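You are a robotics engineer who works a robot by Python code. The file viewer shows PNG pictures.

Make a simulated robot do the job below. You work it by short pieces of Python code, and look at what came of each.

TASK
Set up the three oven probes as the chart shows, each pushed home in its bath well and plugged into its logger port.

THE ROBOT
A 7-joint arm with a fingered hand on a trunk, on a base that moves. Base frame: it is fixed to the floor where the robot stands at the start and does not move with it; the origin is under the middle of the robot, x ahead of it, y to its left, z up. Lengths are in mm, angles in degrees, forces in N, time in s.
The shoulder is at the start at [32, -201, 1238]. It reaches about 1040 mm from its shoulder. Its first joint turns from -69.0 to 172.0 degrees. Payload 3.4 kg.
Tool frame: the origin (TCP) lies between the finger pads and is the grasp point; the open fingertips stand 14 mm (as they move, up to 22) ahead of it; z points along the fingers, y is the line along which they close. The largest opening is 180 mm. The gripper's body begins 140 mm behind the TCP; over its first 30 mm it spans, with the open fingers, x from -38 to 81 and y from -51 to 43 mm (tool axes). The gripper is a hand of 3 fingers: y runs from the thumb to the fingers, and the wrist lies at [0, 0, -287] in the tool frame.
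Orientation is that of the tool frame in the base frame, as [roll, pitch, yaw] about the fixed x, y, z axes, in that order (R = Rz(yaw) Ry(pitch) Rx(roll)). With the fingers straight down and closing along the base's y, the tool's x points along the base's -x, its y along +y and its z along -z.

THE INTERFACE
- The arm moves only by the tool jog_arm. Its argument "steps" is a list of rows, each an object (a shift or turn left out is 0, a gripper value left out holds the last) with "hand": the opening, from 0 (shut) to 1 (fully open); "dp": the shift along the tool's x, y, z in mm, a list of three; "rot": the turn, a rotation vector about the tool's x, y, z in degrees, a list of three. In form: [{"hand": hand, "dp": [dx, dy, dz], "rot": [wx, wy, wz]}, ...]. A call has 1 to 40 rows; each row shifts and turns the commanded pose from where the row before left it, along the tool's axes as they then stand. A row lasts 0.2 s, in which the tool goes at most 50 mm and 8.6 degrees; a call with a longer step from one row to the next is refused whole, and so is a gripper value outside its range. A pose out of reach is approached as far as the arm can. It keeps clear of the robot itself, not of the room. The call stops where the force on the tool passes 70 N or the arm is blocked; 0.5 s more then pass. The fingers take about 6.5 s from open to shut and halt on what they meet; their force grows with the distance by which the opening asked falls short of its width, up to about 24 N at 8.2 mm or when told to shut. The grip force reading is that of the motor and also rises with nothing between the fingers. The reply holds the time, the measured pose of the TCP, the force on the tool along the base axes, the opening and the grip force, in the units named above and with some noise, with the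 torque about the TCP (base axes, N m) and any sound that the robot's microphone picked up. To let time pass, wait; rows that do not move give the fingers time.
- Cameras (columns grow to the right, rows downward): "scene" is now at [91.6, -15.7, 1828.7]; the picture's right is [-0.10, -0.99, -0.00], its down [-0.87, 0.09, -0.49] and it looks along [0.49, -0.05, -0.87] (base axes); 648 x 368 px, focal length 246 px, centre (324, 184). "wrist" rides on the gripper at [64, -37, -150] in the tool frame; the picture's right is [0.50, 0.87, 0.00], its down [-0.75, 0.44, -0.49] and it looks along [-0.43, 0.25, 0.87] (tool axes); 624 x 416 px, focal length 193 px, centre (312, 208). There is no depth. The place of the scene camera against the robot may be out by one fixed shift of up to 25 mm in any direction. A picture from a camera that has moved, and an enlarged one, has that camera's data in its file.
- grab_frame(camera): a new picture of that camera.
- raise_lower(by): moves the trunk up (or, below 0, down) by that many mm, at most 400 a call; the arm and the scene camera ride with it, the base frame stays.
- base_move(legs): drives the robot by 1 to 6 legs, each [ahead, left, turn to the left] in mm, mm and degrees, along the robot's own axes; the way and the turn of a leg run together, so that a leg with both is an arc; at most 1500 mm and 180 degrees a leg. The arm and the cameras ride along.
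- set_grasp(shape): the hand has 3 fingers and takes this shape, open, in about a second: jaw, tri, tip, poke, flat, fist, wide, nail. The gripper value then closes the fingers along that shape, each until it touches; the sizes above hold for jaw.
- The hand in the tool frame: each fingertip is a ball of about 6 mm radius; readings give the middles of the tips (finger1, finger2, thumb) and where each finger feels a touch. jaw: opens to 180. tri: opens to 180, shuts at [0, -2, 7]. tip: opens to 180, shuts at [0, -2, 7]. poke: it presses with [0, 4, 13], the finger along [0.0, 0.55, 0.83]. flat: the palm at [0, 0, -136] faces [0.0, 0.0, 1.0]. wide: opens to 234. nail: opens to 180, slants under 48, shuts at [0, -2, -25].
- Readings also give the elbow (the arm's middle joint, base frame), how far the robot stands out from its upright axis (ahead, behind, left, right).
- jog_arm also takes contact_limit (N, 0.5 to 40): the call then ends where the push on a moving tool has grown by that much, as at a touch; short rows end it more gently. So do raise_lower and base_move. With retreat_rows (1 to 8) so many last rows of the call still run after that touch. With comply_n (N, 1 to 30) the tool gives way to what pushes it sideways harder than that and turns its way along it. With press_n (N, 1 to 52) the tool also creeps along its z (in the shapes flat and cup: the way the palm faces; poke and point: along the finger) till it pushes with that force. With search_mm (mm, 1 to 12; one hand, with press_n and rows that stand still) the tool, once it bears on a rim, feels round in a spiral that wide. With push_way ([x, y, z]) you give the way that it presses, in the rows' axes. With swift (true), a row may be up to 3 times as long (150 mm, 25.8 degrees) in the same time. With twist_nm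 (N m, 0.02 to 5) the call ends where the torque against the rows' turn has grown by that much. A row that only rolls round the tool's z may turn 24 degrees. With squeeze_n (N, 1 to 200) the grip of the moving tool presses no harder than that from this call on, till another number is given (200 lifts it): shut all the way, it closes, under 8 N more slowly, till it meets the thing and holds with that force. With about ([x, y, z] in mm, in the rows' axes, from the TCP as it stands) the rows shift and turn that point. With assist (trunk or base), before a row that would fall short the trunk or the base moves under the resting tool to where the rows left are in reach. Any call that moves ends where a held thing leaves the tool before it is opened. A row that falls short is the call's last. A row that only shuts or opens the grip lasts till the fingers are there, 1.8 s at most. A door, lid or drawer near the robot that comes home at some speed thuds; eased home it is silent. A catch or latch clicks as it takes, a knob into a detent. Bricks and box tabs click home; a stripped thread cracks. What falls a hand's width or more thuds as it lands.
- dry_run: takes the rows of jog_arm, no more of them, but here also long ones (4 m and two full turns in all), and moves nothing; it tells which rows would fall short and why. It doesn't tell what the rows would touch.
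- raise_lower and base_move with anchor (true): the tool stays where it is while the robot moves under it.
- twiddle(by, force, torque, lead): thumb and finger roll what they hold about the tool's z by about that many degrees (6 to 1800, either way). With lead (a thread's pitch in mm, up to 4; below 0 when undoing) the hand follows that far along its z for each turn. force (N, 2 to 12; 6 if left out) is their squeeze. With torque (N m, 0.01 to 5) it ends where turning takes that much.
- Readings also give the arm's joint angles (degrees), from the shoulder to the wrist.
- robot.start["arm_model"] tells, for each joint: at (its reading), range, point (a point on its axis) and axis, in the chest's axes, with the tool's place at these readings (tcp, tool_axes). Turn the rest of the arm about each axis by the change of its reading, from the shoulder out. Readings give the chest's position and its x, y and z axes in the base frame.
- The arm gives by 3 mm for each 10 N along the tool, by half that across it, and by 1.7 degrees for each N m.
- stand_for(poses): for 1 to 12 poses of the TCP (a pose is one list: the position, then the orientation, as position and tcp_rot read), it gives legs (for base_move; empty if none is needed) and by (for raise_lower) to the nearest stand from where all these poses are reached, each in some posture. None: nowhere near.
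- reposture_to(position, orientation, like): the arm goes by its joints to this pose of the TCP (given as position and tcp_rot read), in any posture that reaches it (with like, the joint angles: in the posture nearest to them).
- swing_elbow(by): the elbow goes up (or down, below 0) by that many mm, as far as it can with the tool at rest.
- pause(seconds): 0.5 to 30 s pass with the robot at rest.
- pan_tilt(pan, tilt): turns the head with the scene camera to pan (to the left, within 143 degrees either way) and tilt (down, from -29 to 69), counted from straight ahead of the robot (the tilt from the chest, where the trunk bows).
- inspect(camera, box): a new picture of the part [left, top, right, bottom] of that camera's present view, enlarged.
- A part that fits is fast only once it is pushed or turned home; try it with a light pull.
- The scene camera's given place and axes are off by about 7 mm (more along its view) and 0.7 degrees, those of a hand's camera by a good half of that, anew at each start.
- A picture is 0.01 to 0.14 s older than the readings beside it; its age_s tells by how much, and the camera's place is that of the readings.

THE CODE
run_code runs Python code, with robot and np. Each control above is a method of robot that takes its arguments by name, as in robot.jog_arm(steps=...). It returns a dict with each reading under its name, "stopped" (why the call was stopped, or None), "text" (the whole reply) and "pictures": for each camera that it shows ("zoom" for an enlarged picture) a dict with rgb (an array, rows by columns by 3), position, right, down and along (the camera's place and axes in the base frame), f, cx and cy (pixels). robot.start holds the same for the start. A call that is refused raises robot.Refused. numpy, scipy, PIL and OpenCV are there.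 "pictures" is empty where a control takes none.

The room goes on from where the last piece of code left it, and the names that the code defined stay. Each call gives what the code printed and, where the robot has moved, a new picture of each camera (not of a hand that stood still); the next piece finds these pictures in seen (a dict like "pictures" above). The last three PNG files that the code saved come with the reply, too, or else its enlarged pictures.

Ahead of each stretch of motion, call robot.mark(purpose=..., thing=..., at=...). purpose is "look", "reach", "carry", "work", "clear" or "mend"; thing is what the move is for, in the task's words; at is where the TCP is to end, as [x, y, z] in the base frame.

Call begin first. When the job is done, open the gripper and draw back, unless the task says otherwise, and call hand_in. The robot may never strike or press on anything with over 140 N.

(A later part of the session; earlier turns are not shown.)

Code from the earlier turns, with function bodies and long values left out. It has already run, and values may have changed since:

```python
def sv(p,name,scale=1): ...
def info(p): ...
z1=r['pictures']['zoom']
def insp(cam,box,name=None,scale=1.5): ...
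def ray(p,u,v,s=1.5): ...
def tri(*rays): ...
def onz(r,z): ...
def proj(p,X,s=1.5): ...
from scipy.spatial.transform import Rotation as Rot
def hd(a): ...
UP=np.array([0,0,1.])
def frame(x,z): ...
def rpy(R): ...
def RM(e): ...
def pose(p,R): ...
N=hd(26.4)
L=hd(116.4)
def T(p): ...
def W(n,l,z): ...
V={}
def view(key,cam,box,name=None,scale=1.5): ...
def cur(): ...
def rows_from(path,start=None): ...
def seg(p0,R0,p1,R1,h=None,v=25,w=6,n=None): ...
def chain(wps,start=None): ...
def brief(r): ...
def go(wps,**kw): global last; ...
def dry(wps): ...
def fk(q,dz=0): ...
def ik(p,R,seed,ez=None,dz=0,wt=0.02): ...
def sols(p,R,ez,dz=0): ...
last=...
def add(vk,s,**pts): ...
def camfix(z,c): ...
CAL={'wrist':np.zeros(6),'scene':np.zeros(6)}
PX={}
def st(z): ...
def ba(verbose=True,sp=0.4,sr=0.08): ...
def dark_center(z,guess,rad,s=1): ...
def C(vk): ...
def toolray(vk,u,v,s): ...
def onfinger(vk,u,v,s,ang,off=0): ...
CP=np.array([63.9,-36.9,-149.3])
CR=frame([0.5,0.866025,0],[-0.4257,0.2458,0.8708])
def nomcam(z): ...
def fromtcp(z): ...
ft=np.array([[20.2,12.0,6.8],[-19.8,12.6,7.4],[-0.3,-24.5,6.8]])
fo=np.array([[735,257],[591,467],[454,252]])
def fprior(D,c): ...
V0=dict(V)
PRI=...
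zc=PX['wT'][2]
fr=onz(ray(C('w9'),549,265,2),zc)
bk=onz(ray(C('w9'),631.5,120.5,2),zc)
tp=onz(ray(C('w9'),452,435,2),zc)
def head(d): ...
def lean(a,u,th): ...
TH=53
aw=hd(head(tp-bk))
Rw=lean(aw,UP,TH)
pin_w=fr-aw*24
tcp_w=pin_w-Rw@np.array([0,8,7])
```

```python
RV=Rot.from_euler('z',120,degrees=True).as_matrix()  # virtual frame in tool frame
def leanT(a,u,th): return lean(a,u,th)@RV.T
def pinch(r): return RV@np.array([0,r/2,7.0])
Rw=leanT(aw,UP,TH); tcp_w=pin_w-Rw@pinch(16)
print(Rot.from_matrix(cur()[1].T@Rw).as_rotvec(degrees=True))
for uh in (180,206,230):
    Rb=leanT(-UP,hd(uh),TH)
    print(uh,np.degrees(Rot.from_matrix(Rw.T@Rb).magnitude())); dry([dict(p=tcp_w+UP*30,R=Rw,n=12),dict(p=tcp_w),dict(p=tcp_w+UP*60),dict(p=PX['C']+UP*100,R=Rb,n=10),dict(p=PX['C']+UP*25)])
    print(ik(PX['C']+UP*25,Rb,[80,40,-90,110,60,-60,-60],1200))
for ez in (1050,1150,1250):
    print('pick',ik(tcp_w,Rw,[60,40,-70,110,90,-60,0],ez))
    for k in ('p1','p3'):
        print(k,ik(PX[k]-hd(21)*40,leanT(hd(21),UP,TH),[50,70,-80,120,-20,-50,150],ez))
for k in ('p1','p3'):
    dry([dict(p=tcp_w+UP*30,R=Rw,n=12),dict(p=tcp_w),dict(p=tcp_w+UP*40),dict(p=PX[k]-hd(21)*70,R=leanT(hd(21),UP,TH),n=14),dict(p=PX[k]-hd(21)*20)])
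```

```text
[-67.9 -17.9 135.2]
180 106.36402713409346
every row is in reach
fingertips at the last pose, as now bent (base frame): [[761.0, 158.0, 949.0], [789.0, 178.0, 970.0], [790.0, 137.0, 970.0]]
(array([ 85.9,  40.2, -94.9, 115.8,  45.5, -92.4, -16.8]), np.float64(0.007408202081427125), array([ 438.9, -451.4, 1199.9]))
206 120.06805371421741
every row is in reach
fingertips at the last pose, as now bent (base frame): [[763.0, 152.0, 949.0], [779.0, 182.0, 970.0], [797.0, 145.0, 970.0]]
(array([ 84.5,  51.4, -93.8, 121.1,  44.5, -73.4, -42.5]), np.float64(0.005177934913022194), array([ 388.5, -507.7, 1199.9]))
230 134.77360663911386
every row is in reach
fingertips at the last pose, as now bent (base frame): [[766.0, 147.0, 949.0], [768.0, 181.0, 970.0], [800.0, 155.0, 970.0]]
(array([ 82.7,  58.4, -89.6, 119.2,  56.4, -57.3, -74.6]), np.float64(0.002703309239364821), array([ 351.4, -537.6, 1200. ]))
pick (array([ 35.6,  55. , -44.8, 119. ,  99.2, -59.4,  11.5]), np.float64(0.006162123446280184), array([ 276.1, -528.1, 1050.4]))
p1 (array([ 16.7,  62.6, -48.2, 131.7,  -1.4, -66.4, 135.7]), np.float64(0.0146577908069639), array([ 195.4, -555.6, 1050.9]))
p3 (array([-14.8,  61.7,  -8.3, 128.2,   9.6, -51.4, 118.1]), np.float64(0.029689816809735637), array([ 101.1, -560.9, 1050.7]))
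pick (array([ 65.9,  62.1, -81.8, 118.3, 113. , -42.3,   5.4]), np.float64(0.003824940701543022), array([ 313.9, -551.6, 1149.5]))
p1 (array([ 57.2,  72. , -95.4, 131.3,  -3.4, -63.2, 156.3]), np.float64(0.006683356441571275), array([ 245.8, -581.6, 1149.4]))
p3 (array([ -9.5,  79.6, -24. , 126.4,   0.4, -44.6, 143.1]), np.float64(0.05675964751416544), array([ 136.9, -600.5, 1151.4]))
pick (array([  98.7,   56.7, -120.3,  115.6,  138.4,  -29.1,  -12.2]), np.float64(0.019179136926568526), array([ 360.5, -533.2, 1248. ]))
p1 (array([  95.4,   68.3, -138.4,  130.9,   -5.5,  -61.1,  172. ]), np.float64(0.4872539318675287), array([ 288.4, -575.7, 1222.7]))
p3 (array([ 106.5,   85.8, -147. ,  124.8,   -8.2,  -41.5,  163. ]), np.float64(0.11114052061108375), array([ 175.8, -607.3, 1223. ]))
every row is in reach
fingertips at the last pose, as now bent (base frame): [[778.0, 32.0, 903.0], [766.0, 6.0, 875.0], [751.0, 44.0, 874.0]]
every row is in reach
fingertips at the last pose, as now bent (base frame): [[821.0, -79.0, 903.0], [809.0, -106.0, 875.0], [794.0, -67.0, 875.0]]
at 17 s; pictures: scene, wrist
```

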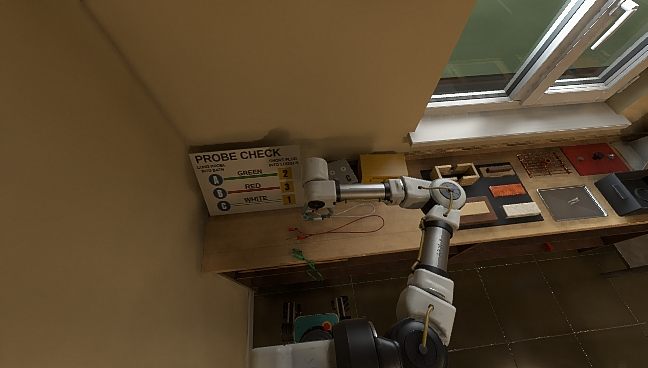

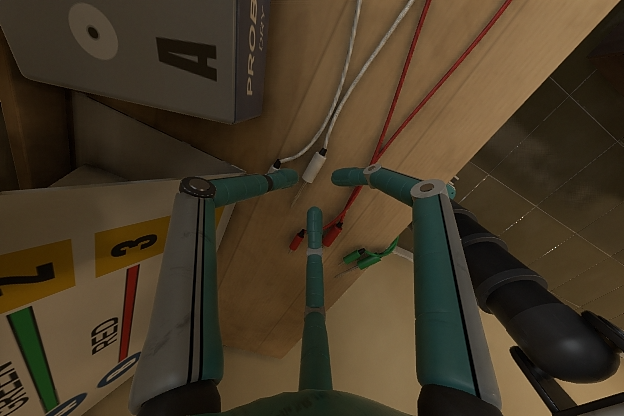

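```python
ZT=858.0;ZB=PX['A'][2]
bc=[onz(ray(C('w4'),*q),ZB) for q in [(887,369),(443,287),(428,537)]]; bc.append(bc[0]+bc[2]-bc[1])
print('bath',[T(b) for b in bc],'bottom',T(onz(ray(C('w4'),881,263),ZT)),T(onz(ray(C('w4'),501,187),ZT)))
print('logger',T(onz(ray(C('w4'),439,194),ZT)),T(onz(ray(C('w1'),101,180),ZT)),[T(tri(ray(C('z2'),*a),ray(C('w1'),*b))[0]) for a,b in [((749,168),(60,314)),((680,63),(60,460))]],T(tri(ray(C('z2'),431,155),ray(C('w4'),260,492))[0]))
print('chart',T(onz(ray(C('w6'),263,202,2),ZT)))
w0=dict(robot.start['pictures']['wrist']);w0=camfix(w0,CAL['wrist'])
print('chart top L',T(tri(ray(w0,598,391,1),ray(camfix(z1,CAL['scene']),132,266))[0]))
print('wall',T(onz(ray(C('w7'),130,400),ZT)))
print({k:T(v) for k,v in PX.items()})
```

```text
bath [array([651.8, -95.5, 942.7]), array([ 699.5, -255.6,  942.7]), array([ 819.4, -219.4,  942.7]), array([771.7, -59.4, 942.7])] bottom [653.4 -93.5 858. ] [ 700.7 -255.6  858. ]
logger [ 717.  -277.8  858. ] [ 701.9 -474.9  858. ] [array([ 696.6, -473.6,  942.5]), array([ 806.3, -482.5,  945.3])] [ 824.1 -286.1  946.8]
chart [645.6 -25.6 858. ]
chart top L [ 783.7  374.7 1104.8]
wall [835.7 -27.7 858. ]
{'A': array([ 736. , -103.5,  942.7]), 'B': array([ 750.4, -153.6,  942.7]), 'C': array([ 764.9, -203.6,  942.7]), 'gT': array([461.2,  70.5, 869.5]), 'gt': array([467.1,  48.2, 864.5]), 'p1': array([ 711.3, -316.4,  887.4]), 'p2': array([ 705.8, -376.1,  887.4]), 'p3': array([ 700.2, -435.9,  887.4]), 'rT': array([506. ,  63.5, 865.7]), 'rt': array([545.3,  64.5, 864. ]), 'wT': array([577.2, -11.3, 865.7]), 'wt': array([616.7, -11.1, 864. ])}
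at 17 s; pictures: none, as the robot has not moved
```

```python
def hand_spheres(r=20):
    S=[]
    for a in (30,150,-90):
        e=hd(a); J=[(r,7,6.5),(r+21,-22,8),(60+(r-17)*.45,-70,10),(35,-140,11)]
        for A,B in zip(J[:-1],J[1:]):
            for t in np.linspace(0,1,5):
                q=np.array(A)*(1-t)+np.array(B)*t; S.append([*(e*q[0]+UP*q[1]),q[2]])
    S+=[[0,0,-165,48],[0,0,-210,40],[0,0,-250,50],[0,0,-290,75],[64,-37,-160,24]]
    return np.array(S)
def boxd(P,c,ax,half):
    q=np.abs((P-c)@ax)-half; return np.linalg.norm(np.maximum(q,0),axis=1)+np.minimum(q.max(1),0)
def Rz(a): return Rot.from_euler('z',a,degrees=True).as_matrix()
def clear(path,r=20):
    S=hand_spheres(r); out={}
    cb=(bc[0]+bc[2])/2; cb[2]=(ZT+ZB)/2; cl=PX['p2']+hd(21)*56; cl[2]=ZT+43
    for i,(p,R,h) in enumerate(path):
        P=p+S[:,:3]@R.T; n=P@N;l=P@L
        dch=np.maximum((645-n)*0.872+(P[:,2]-ZT)*0.49,-25-l)
        for k,d in dict(table=P[:,2]-ZT,bath=boxd(P,cb,Rz(42.7),[63,84,43]),logger=boxd(P,cl,Rz(21),[56,99,43]),wall=830-n,chart=dch).items():
            d=d-S[:,3]; j=d.argmin()
            if k not in out or d[j]<out[k][0]: out[k]=(round(float(d[j]),1),i,int(j))
    return out
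def seg(p0,R0,p1,R1,h=None,v=25,w=6,n=None):
    # swing-twist: the tool's z goes along a great circle while it rolls
    z0,z1=R0[:,2],R1[:,2]; ax=np.cross(z0,z1); sn=np.linalg.norm(ax)
    sw=ax/sn*np.arctan2(sn,z0@z1) if sn>1e-9 else np.zeros(3)
    tw=Rot.from_matrix((Rot.from_rotvec(sw).as_matrix()@R0).T@R1).as_rotvec()
    ang=np.degrees(np.hypot(np.linalg.norm(sw),np.linalg.norm(tw)))
    if n is None: n=max(1,int(np.ceil(max(np.linalg.norm(np.array(p1)-p0)/v,ang/w))))
    return [(p0+(np.array(p1)-p0)*t,Rot.from_rotvec(sw*t).as_matrix()@R0@Rot.from_rotvec(tw*t).as_matrix(),h) for t in np.arange(1,n+1)/n]
def hr(r): return (2*(r-6.4)-0.4)/180
wp=[dict(p=pin_w-Rw@pinch(19.5)+UP*22,R=Rw,h=hr(19.5),w=6.5)]
print(clear(chain(wp)))
robot.mark(purpose='reach',thing='white probe',at=tcp_w.tolist())
go(wp); print(wp[0]['p'],rpy(Rw))
view('w11','wrist',[250,130,406,260],'a.png',2)
view('s7','scene',[275,175,383,236],'b.png',2)
```

```text
{'table': (23.0, 24, 15), 'bath': (16.5, 20, 24), 'logger': (114.0, 24, 48), 'wall': (179.5, 0, 48), 'chart': (52.5, 21, 16)}
25 rows
stopped None | pos [552.5, 182.1, 900.4] rot [146.3, -43.9, 160.1] F [0.1, 0.1, 0.6] w 26.3 gf 0.0
  tips [[15.2, 9.4, 7.3], [-15.8, 9.6, 7.2], [0.0, -18.5, 7.3]] J [58.7, 61.9, -70.2, 120.5, 108.8, -47.8, 10.7] elbow [516.1, -358.1, 1132.7]
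   torque: [0.02, -0.02, 0.02]
   joints allow a turn about the tool's z of: [200.0, -180.0]
[552.1 183.8 899.7] [146.43483455777795, -43.759961804108144, 159.69359313731303]
at 23 s; pictures: scene, wrist, a.png, b.png
```

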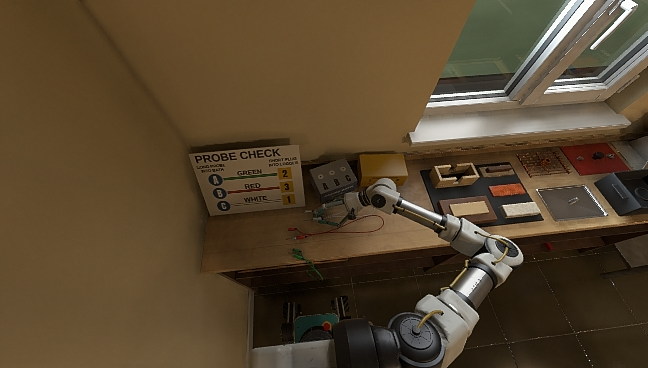

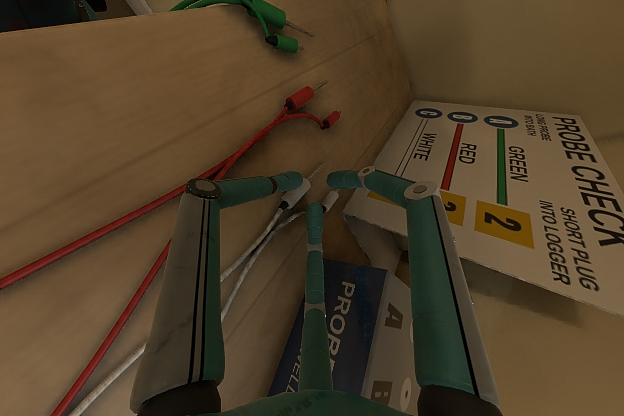

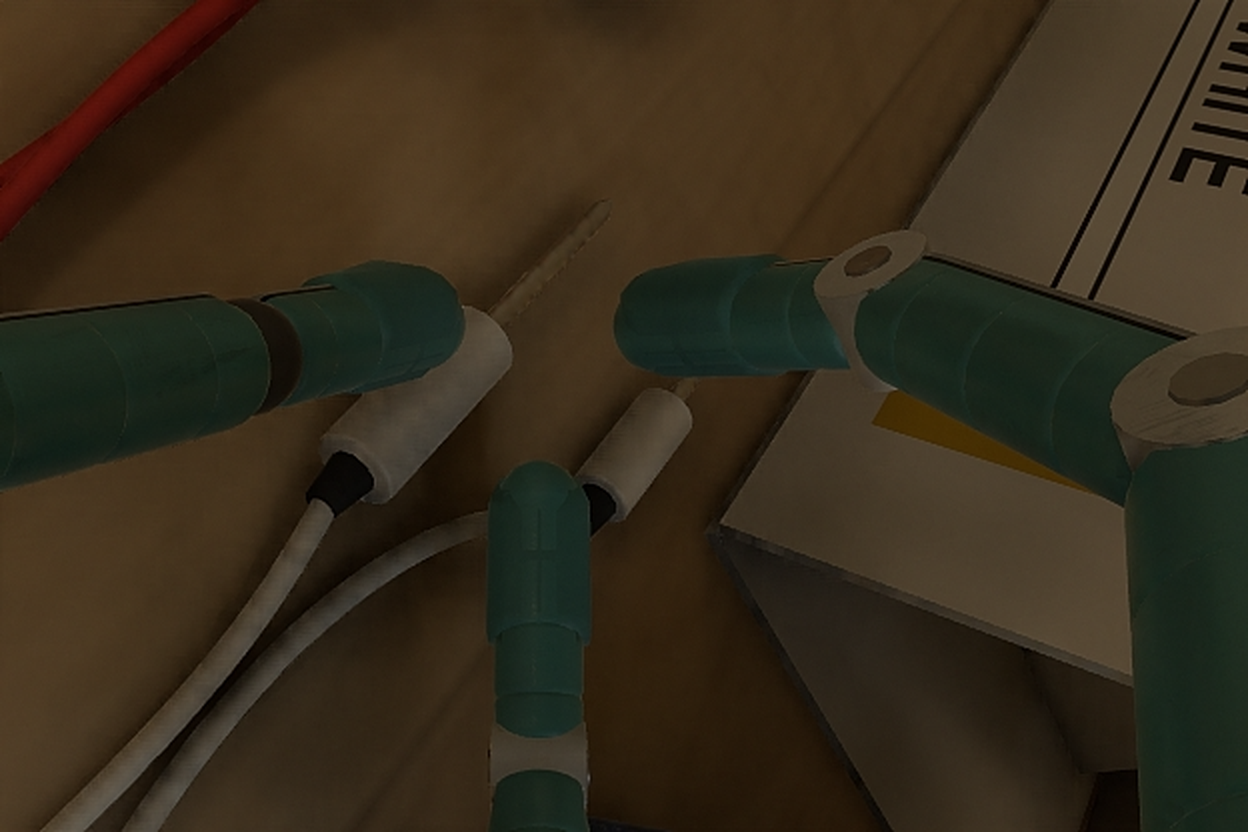

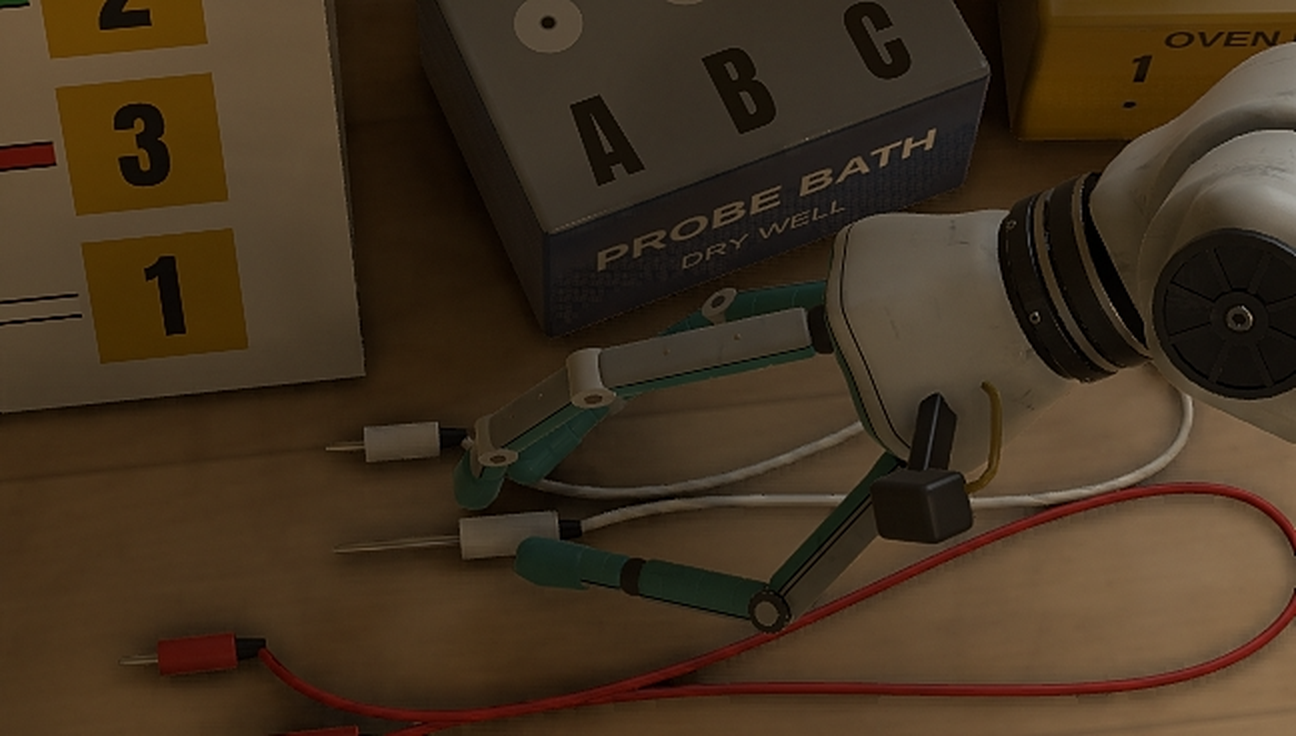

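```python
view('w12','wrist',[250,0,380,135],'a.png',2)
view('s8','scene',[305,145,413,206],'b.png',2)
add('w11',2,wT=(608,201))
add('s7',2,wT=(332,550),wt=(324,448),rt=(118,661),A=(547.5,22.5),p1=(1129.5,104.5))
for k in ('gT','gt','rT','rt'): print(k,proj(C('w12'),PX[k],2))
for k in ('A','B','C','p1','p2','p3'): print(k,proj(C('s8'),PX[k],2))
print(proj(C('w11'),PX['wT'],2),proj(C('w11'),fr,2),proj(C('w11'),bk,2))
for t in last['fingertips']:
    X=V['w11']['tcp']+V['w11']['R']@np.array(t); print(proj(C('w11'),X,2),proj(camfix(nomcam(V['w11']),CAL['wrist']),t,2),proj(C('s7'),X,2))
```

```text
gT [623.5 224.6]
gt [557.7 301.9]
rT [703.7 493.8]
rt [785.2 683.1]
A [189.3 388.1]
B [324.8 340.8]
C [457.6 294.4]
p1 [770.4 469.8]
p2 [932.2 467.4]
p3 [1093.7  465.1]
[612.7 195.5] [478.  336.9] [357.8 465. ]
[660.3 326.1] [657.7 330.2] [489.1 493.4]
[546.5 499.4] [544.6 502.5] [532.9 470.6]
[426.2 321.4] [425.  325.4] [542.9 558.8]
at 23 s; pictures: a.png, b.png
```

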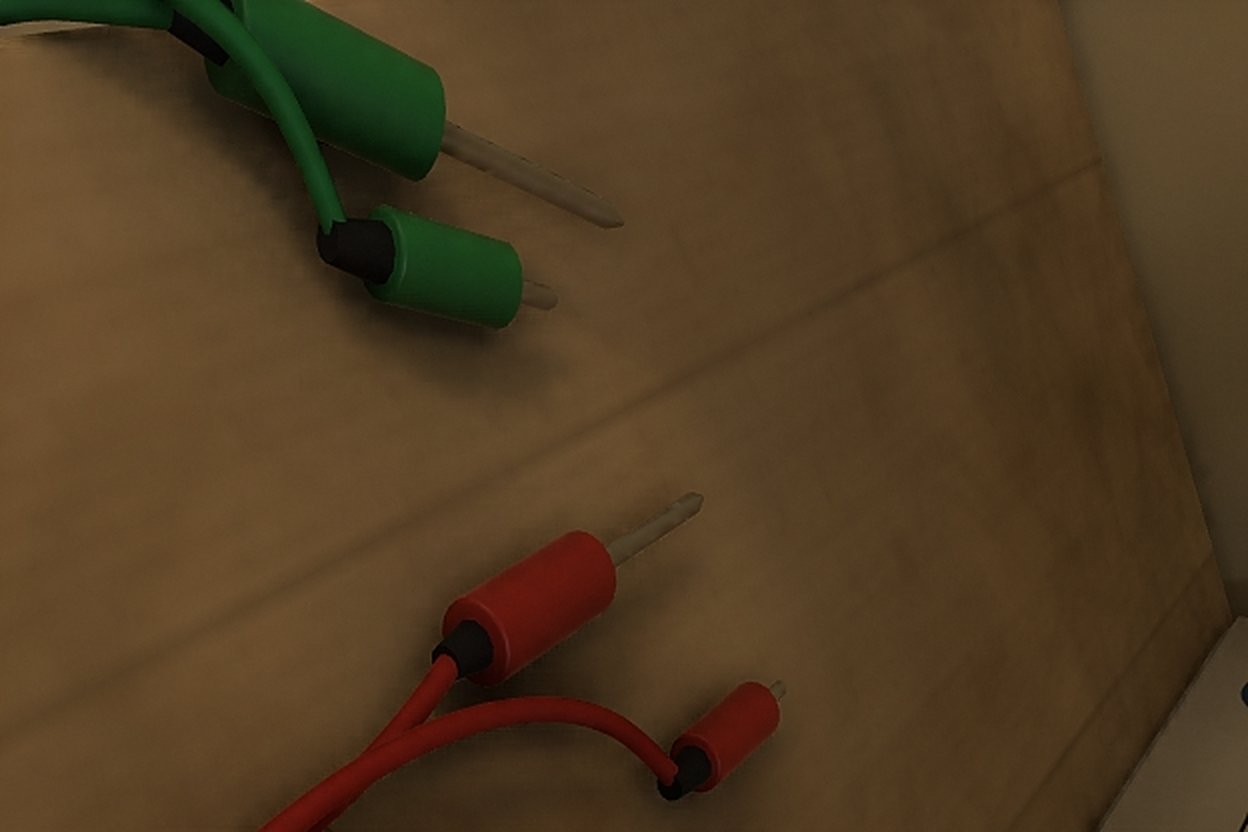

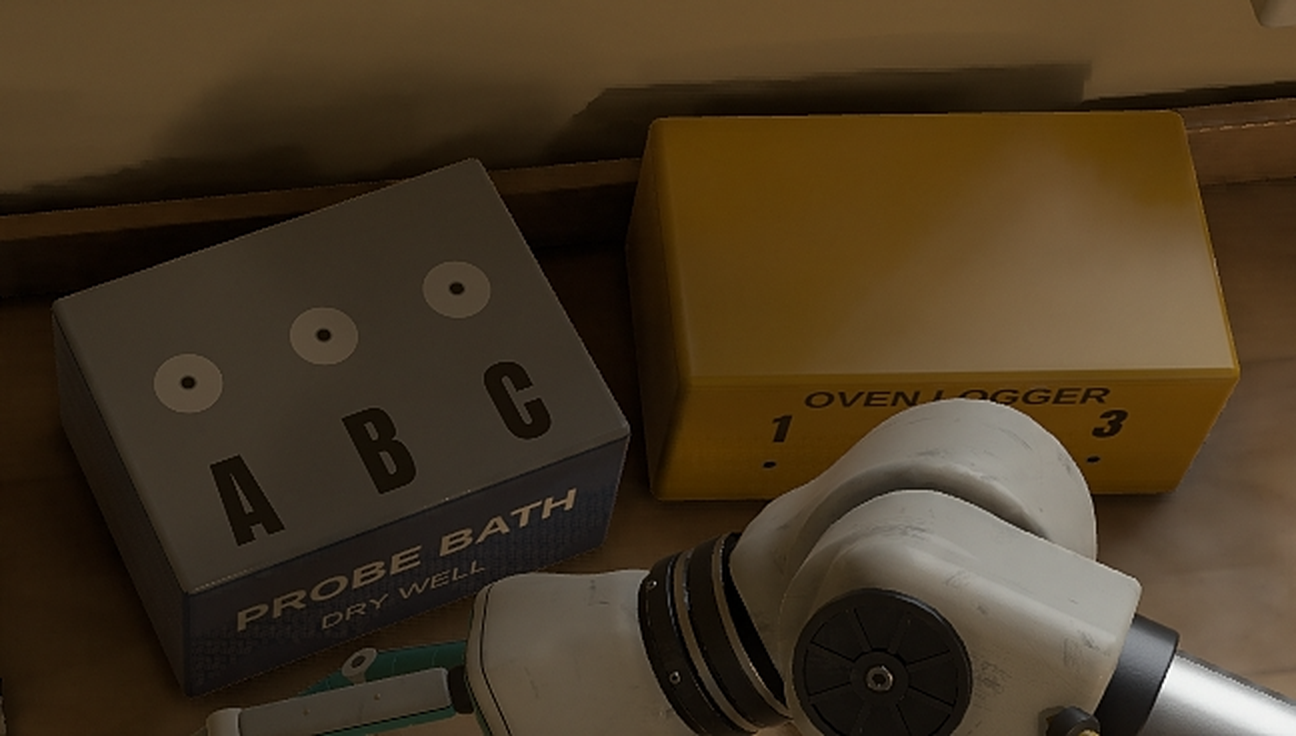

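```python
add('w12',2,gT=(622,223),gt=(557,300),rT=(700,495),rt=(785,682))
add('s8',2,A=(188,382.5),B=(324,335),C=(456.5,288.5),p1=(769,465),p3=(1093,460))
s=ba(True,0.6,0.1)
zc=PX['wT'][2]
tp=onz(ray(C('w11'),608,201,2),zc);bk2=onz(ray(C('w11'),354,468,2),zc);print(tp,bk2,head(tp-bk2),np.linalg.norm(tp-bk2))
pin_w=(bk2+bk)/2+aw*9.0; pin_w[2]=zc; print(pin_w)
p,R=cur(); ftp=np.array(last['fingertips']); mid=(ftp[1]+ftp[2])/2
tg=pin_w-Rw@mid; print(tg,p)
go([dict(p=tg+UP*3,R=Rw,v=5),dict(p=tg-UP*4,v=0.6)],contact_limit=2)
def tipsw():
    p,R=cur(); return p+np.array(last['fingertips'])@R.T
print(tipsw())
view('t','wrist',[260,145,364,214],'a.png',2)
view('ts','scene',[275,175,383,236],'b.png',2)
```

```text
cost 19.674162318920573 {'wrist': array([-1.51,  2.57,  0.21,  0.02, -0.43, -0.  ]), 'scene': array([ 8.22, -7.95,  4.42,  0.28,  0.62, -0.3 ])} [0.7  0.58 1.31 0.1  0.12 0.17 3.96 6.7  2.58 0.35 0.22 0.2 ]
A [704.9 234.4 942.5] [0.9 1.3 1.7]
B [740.1 196.1 942.5] [1.  1.3 1.7]
C [775.4 157.7 942.5] [1.1 1.4 1.7]
gT [381.8 267.7 869.2] [0.8 0.9 1.5]
gt [397.1 250.4 864.4] [0.7 0.8 1.5]
p1 [777.3  33.  887.6] [1.7 1.2 2.5]
p2 [799.1 -22.9 887.6] [1.9 1.2 2.5]
p3 [820.8 -78.8 887.6] [2.1 1.3 2.5]
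rT [424.9 281.6 864.8] [0.7 0.9 1.5]
rt [459.7 299.8 863.9] [0.7 0.9 1.5]
wT [522.1 246.5 864.8] [0.5 0.9 1.4]
wt [557.1 263.9 863.9] [0.6 1.  1.5]
[522.6 245.9 864.8] [556.4 175.3 864.8] 115.55305738498548 78.2822047213302
[552.4 183.3 864.8]
[552.5 183.  876.4] [552.5 182.1 900.4]
17 rows
stopped stopped in row 7: the force on the tool changed by as much as was asked; the commanded pose now lies on the row's line, as far along as the tool got | pos [553.7, 183.8, 881.1] rot [146.6, -43.5, 159.4] F [-0.8, 0.5, 1.7] w 26.3 gf 0.1
  tips [[15.2, 9.4, 7.3], [-15.2, 10.6, 6.8], [0.0, -18.5, 7.3]] J [58.5, 61.3, -72.4, 119.7, 107.4, -46.0, 10.1] elbow [520.2, -355.5, 1128.1]
   torque: [0.04, -0.02, 0.05]
   joints allow a turn about the tool's z of: [200.0, -180.0]
   stopped in row 7: the force on the tool changed by as much as was asked; the commanded pose now lies on the row's line, as far along as the tool got
[[547.  199.  890.9]
 [568.6 191.7 870.8]
 [539.2 177.  869.3]]
at 25 s; pictures: scene, wrist, a.png, b.png
```

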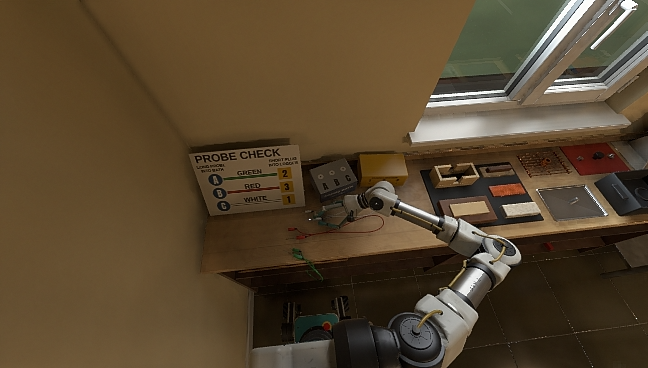

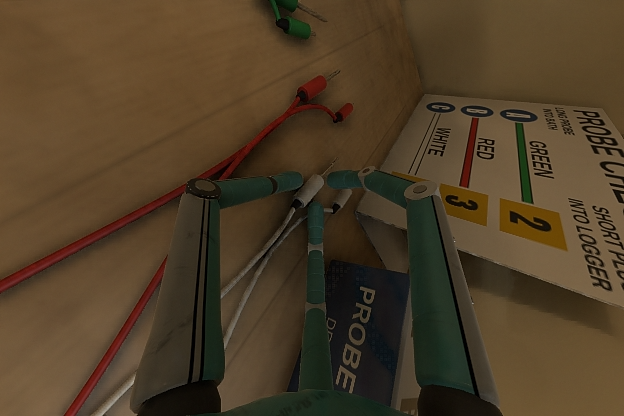

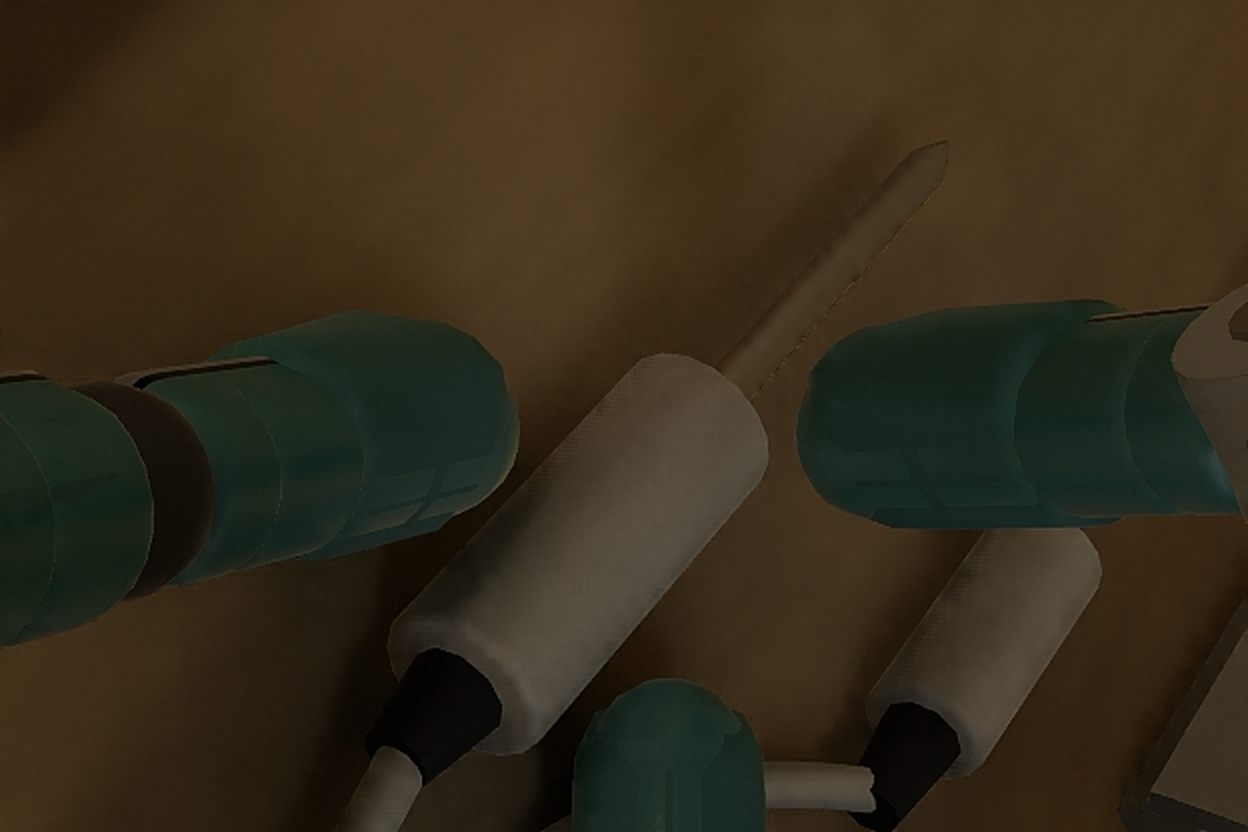

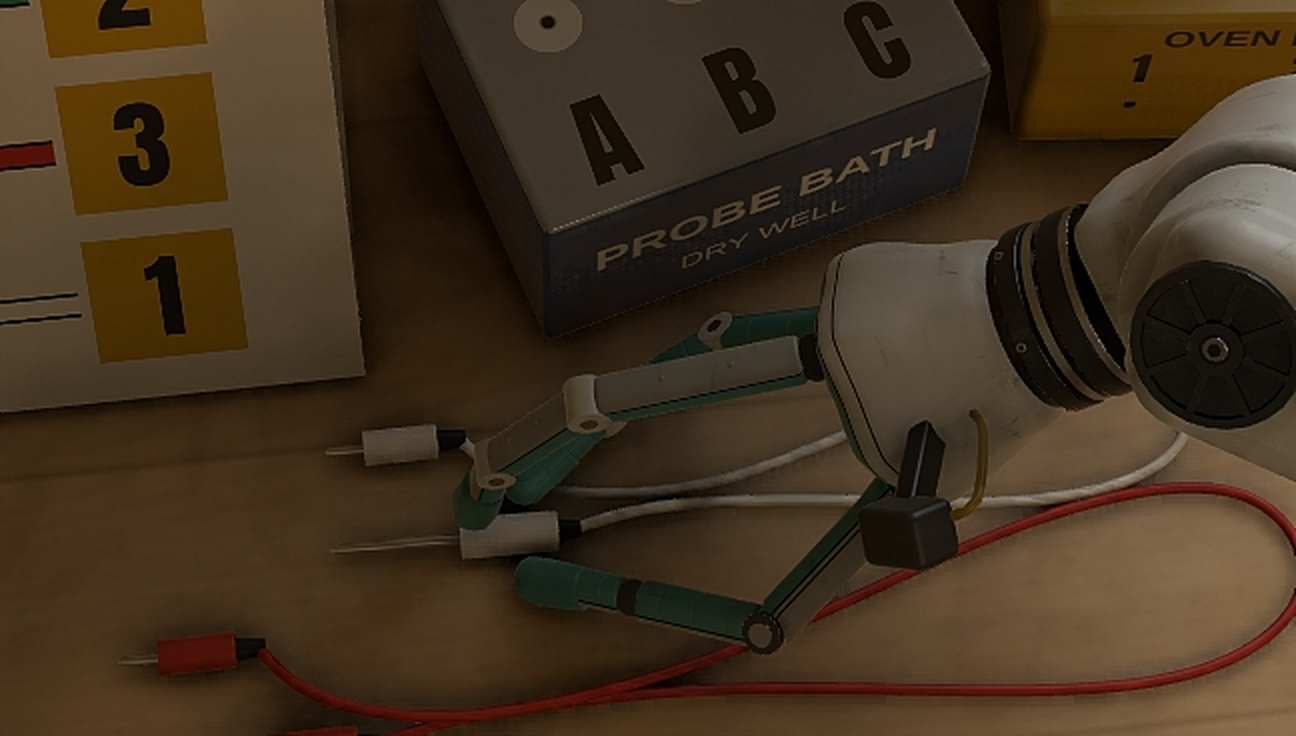

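```python
p,R=cur()
print('tips',[T(x) for x in tipsw()])
print('f2 distal joint',T(p+R@(hd(150)*39+UP*-22)))
for q in [(870,788),(770,785)]: print('cable now',T(onz(ray(C('t'),*q,2),861)))
for q in [(393,157),(450,140),(500,115),(550,75),(600,15)]: print('cable before',T(onz(ray(C('w9'),*q,2),862)))
for q in [(468,443),(560,490),(620,494),(700,486)]: print('cable scene',T(onz(ray(C('ts'),q[0]+1,q[1]+5,2),861)))
print('probe',T(onz(ray(C('t'),945,143,2),zc)),T(onz(ray(C('t'),463,688,2),zc)),T(bk2),T(tp))
a=ray(C('t'),396,627,2)[1];b=ray(C('t'),533,742,2)[1];o,d=ray(C('t'),463,688,2);X=onz((o,d),zc);print('dia',np.arccos(a@b)*np.linalg.norm(X-o))
```

```text
tips [array([578.4, -64.9, 890.9]), array([594.5, -81.1, 870.8]), array([561.7, -81.2, 869.3])]
f2 distal joint [ 611.1 -111.3  879. ]
cable now [614.2 -58.5 861. ]
cable now [605.2 -68.  861. ]
cable before [613.3 -61.4 862. ]
cable before [604.9 -69.8 862. ]
cable before [598.5 -78.7 862. ]
cable before [593.5 -90.  862. ]
cable before [ 590.4 -104.   862. ]
cable scene [614.9 -61.8 861. ]
cable scene [593.6 -92.4 861. ]
cable scene [ 589.8 -113.2  861. ]
cable scene [ 589.8 -141.6  861. ]
probe [576.2 -11.9 864.8] [575.1 -90.6 864.8] [576.3 -90.3 864.8] [577.4 -12.1 864.8]
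dia 13.213287171224593
at 25 s; pictures: none, as the robot has not moved
```

```python
TH=50
Rw=leanT(aw,UP,TH)
pin_w=W(575.6,-80.5,zc)
tg=pin_w-Rw@pinch(16.5)
go([dict(p=tg+UP*5,R=Rw,h=22/180,n=4),dict(p=tg-UP*1.5,v=0.6)],contact_limit=2.5)
print([T(x) for x in tipsw()])
view('t','wrist',[260,145,364,214],'a.png',2)
view('ts','scene',[275,175,383,236],'b.png',2)
```

```text
15 rows
stopped stopped in row 8: the force on the tool changed by as much as was asked; the commanded pose now lies on the row's line, as far along as the tool got | pos [551.2, 185.3, 880.2] rot [148.8, -41.6, 157.9] F [0.0, -0.1, 2.6] w 22.2 gf 0.1
  tips [[15.2, 8.4, 7.2], [-13.7, 8.9, 6.9], [-0.1, -18.1, 7.1]] J [59.6, 61.1, -73.5, 121.2, 103.5, -46.8, 14.3] elbow [523.1, -356.1, 1127.8]
   torque: [0.03, -0.06, -0.03]
   joints allow a turn about the tool's z of: [160.0, -180.0]
   stopped in row 8: the force on the tool changed by as much as was asked; the commanded pose now lies on the row's line, as far along as the tool got
[array([576. , -62.5, 888.9]), array([590.7, -78.7, 870.1]), array([560.5, -79.3, 868.6])]
at 27 s; pictures: scene, wrist, a.png, b.png
```

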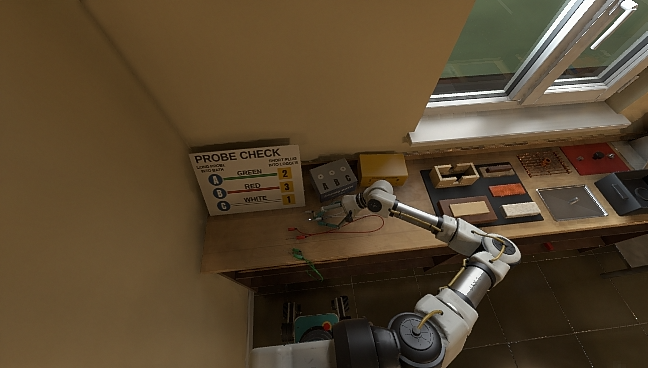

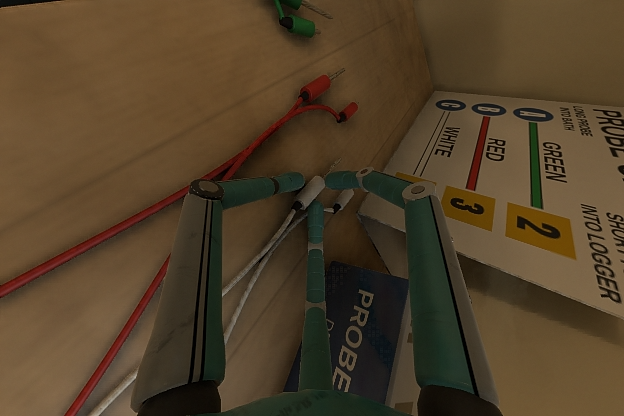

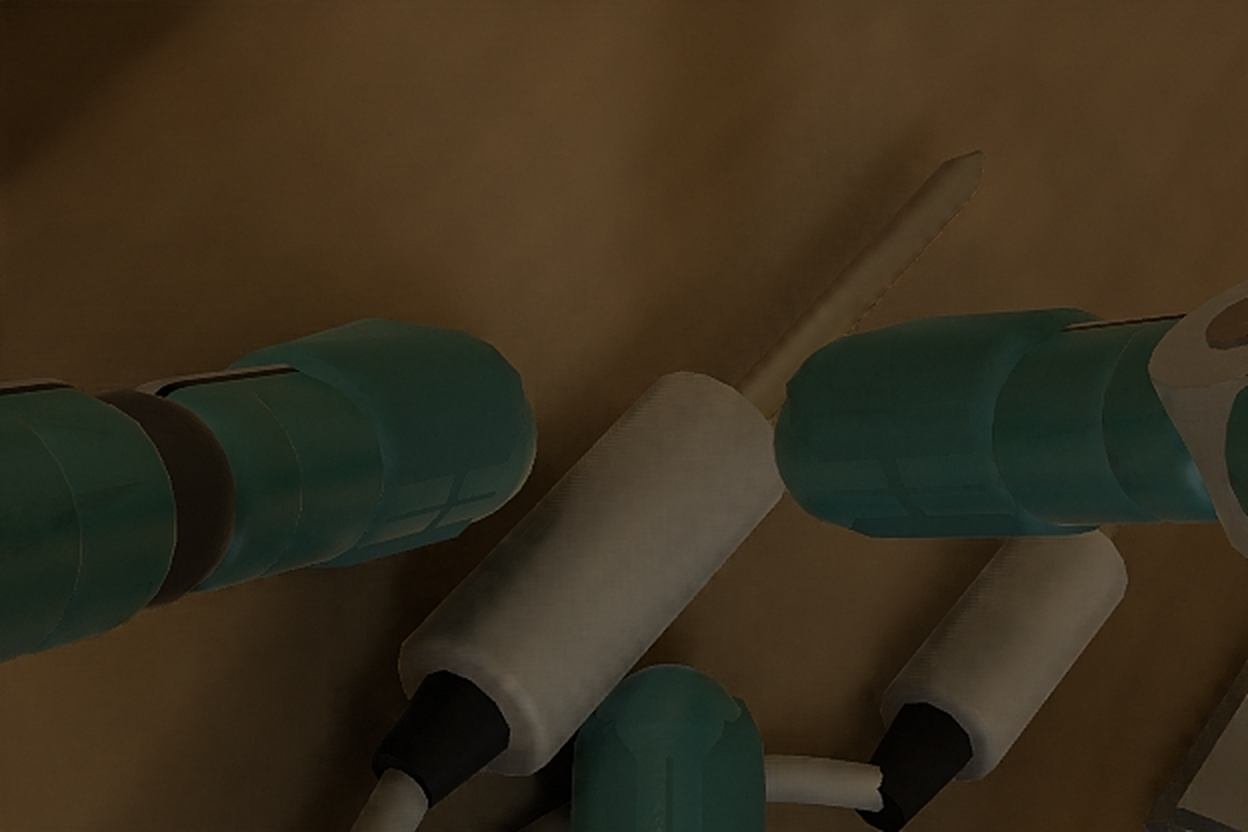

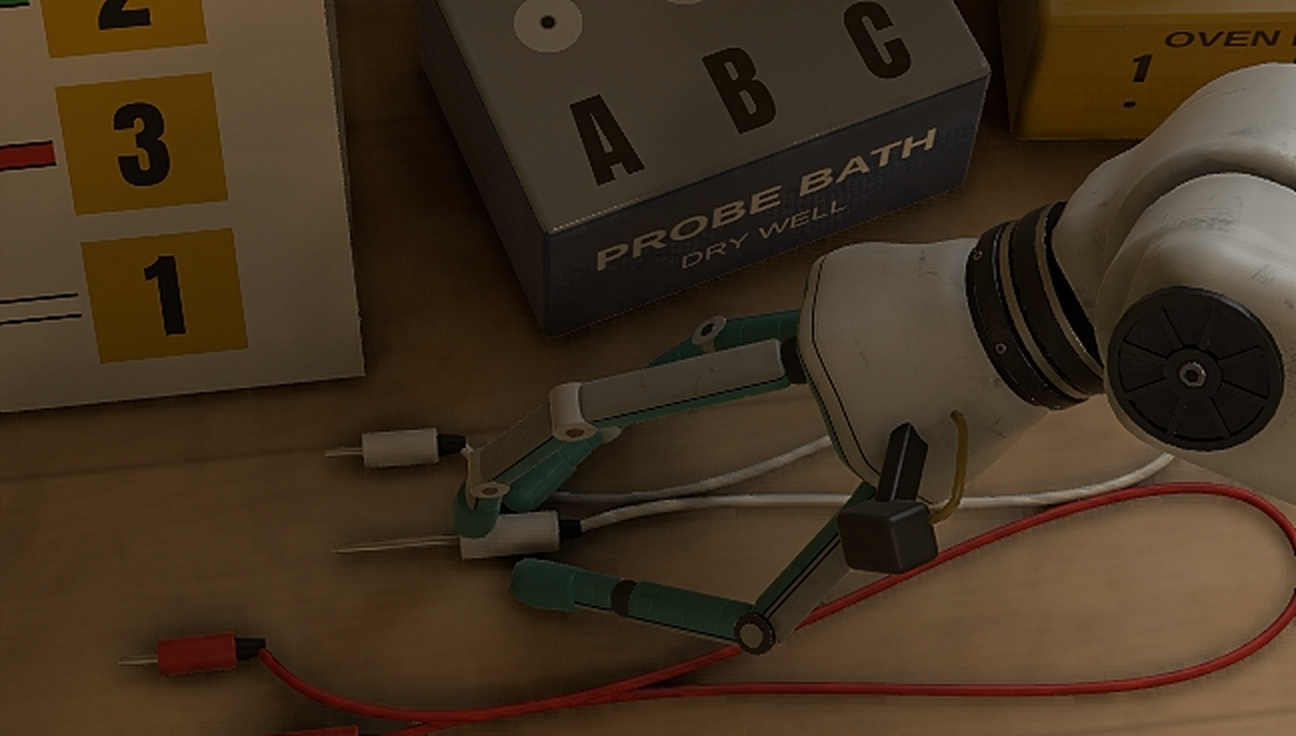

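```python
p,R=cur()
go([dict(p=p-UP*2.2,R=R,n=3),dict(p=p-UP*2.6,h=9/180,n=2),dict(p=p-UP*2.6,h=9/180,n=4)])
print([T(x) for x in tipsw()])
view('t','wrist',[260,145,364,214],'a.png',2)
view('ts','scene',[275,175,383,236],'b.png',2)
```

```text
9 rows
stopped None | pos [549.7, 183.5, 879.0] rot [148.6, -41.7, 158.0] F [-0.5, 0.6, 7.8] w 8.2 gf 0.4
  tips [[9.5, 3.3, 6.2], [0.8, 9.1, 4.4], [0.4, -8.7, 6.4]] J [59.4, 61.0, -73.4, 120.9, 103.8, -46.7, 13.8] elbow [520.5, -352.1, 1126.4]
   mean force: [-1.0, -0.44, 7.67]
   torque: [0.04, 0.03, 0.01]
   touch: [-, [1.4, 6.0, 11.4], [-2.2, -5.7, 8.3]]
   joints allow a turn about the tool's z of: [160.0, -180.0]
[array([572.2, -69. , 882.7]), array([581.5, -73.4, 880.3]), array([566.3, -77.6, 871.8])]
at 30 s; pictures: scene, wrist, a.png, b.png
```

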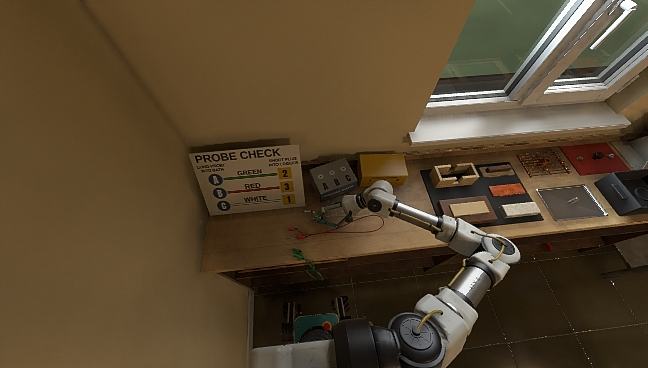

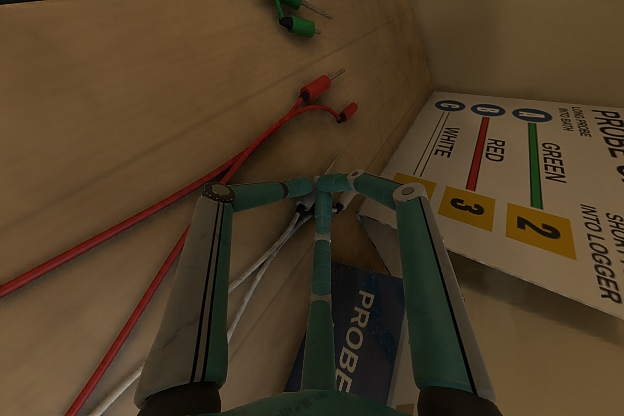

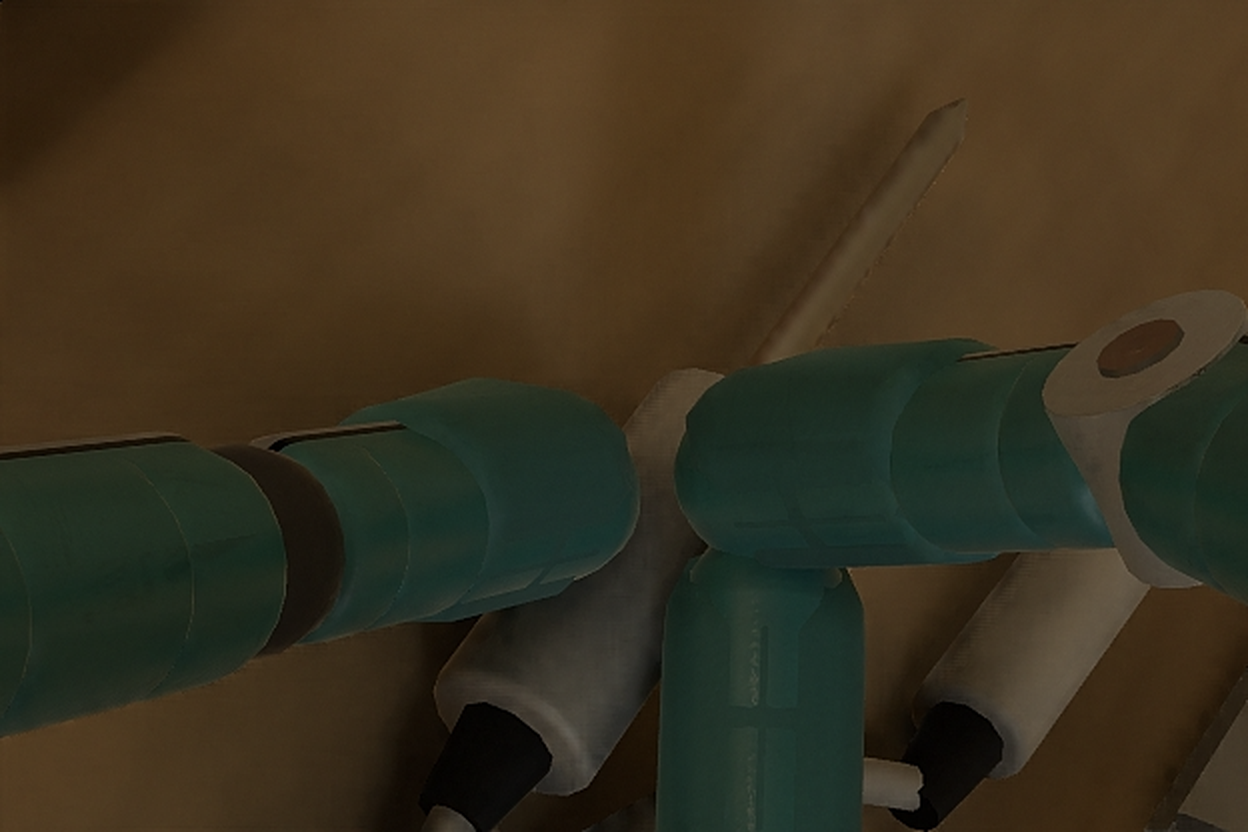

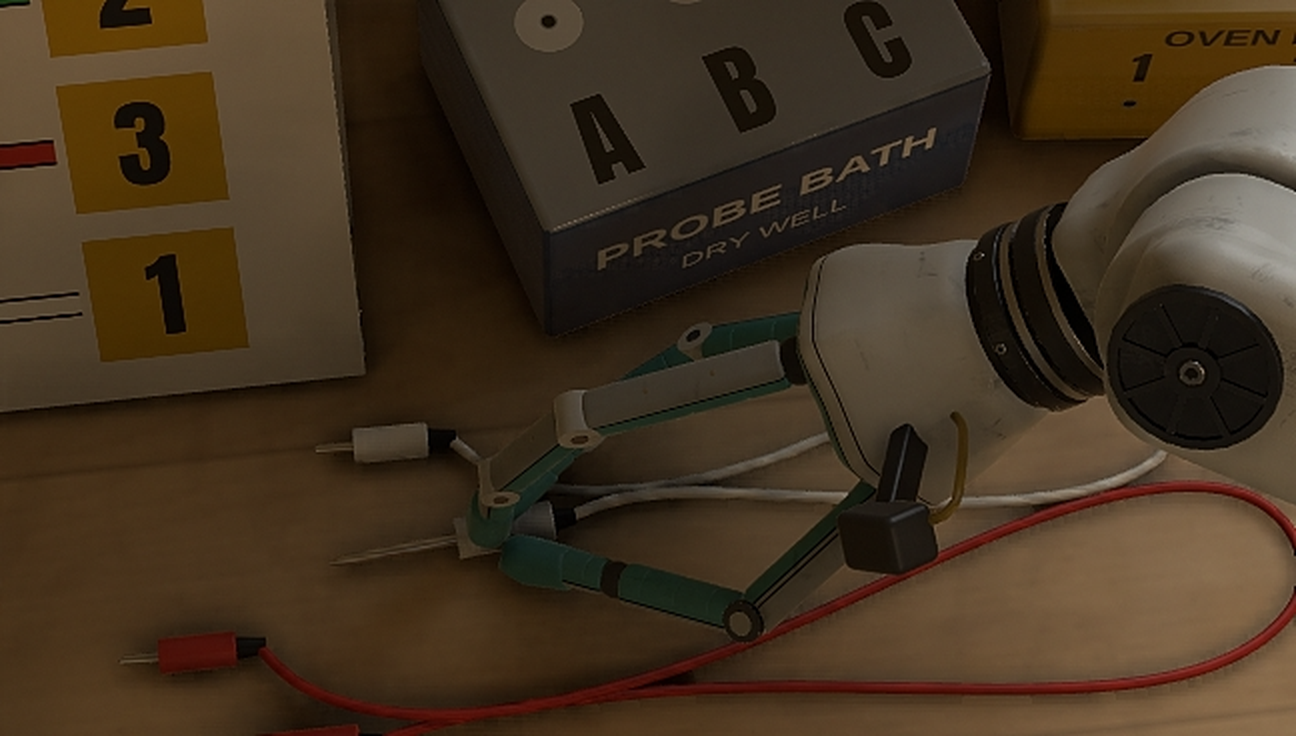

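```python
p,R=cur()
robot.mark(purpose='mend',thing='white probe',at=(p+UP*5).tolist())
go([dict(p=p+UP*6,R=R,h=25/180,n=4),dict(p=p+UP*6,h=25/180,n=1)])
print([T(x) for x in tipsw()])
view('t','wrist',[260,155,364,224],'a.png',2)
view('ts','scene',[275,175,383,236],'b.png',2)
```

```text
5 rows
stopped None | pos [549.9, 182.9, 882.5] rot [148.9, -41.6, 157.9] F [-0.5, 0.1, 1.5] w 25.3 gf 0.0
  tips [[16.0, 9.5, 7.2], [-17.5, 8.9, 6.4], [0.0, -18.4, 6.6]] J [59.7, 61.1, -73.3, 121.4, 103.5, -47.0, 14.6] elbow [521.1, -356.7, 1128.8]
   torque: [-0.02, -0.01, 0.0]
   joints allow a turn about the tool's z of: [160.0, -180.0]
[array([574.3, -63.2, 892.2]), array([590.3, -82.8, 870.2]), array([558. , -81.3, 871.2])]
at 31 s; pictures: scene, wrist, a.png, b.png
```

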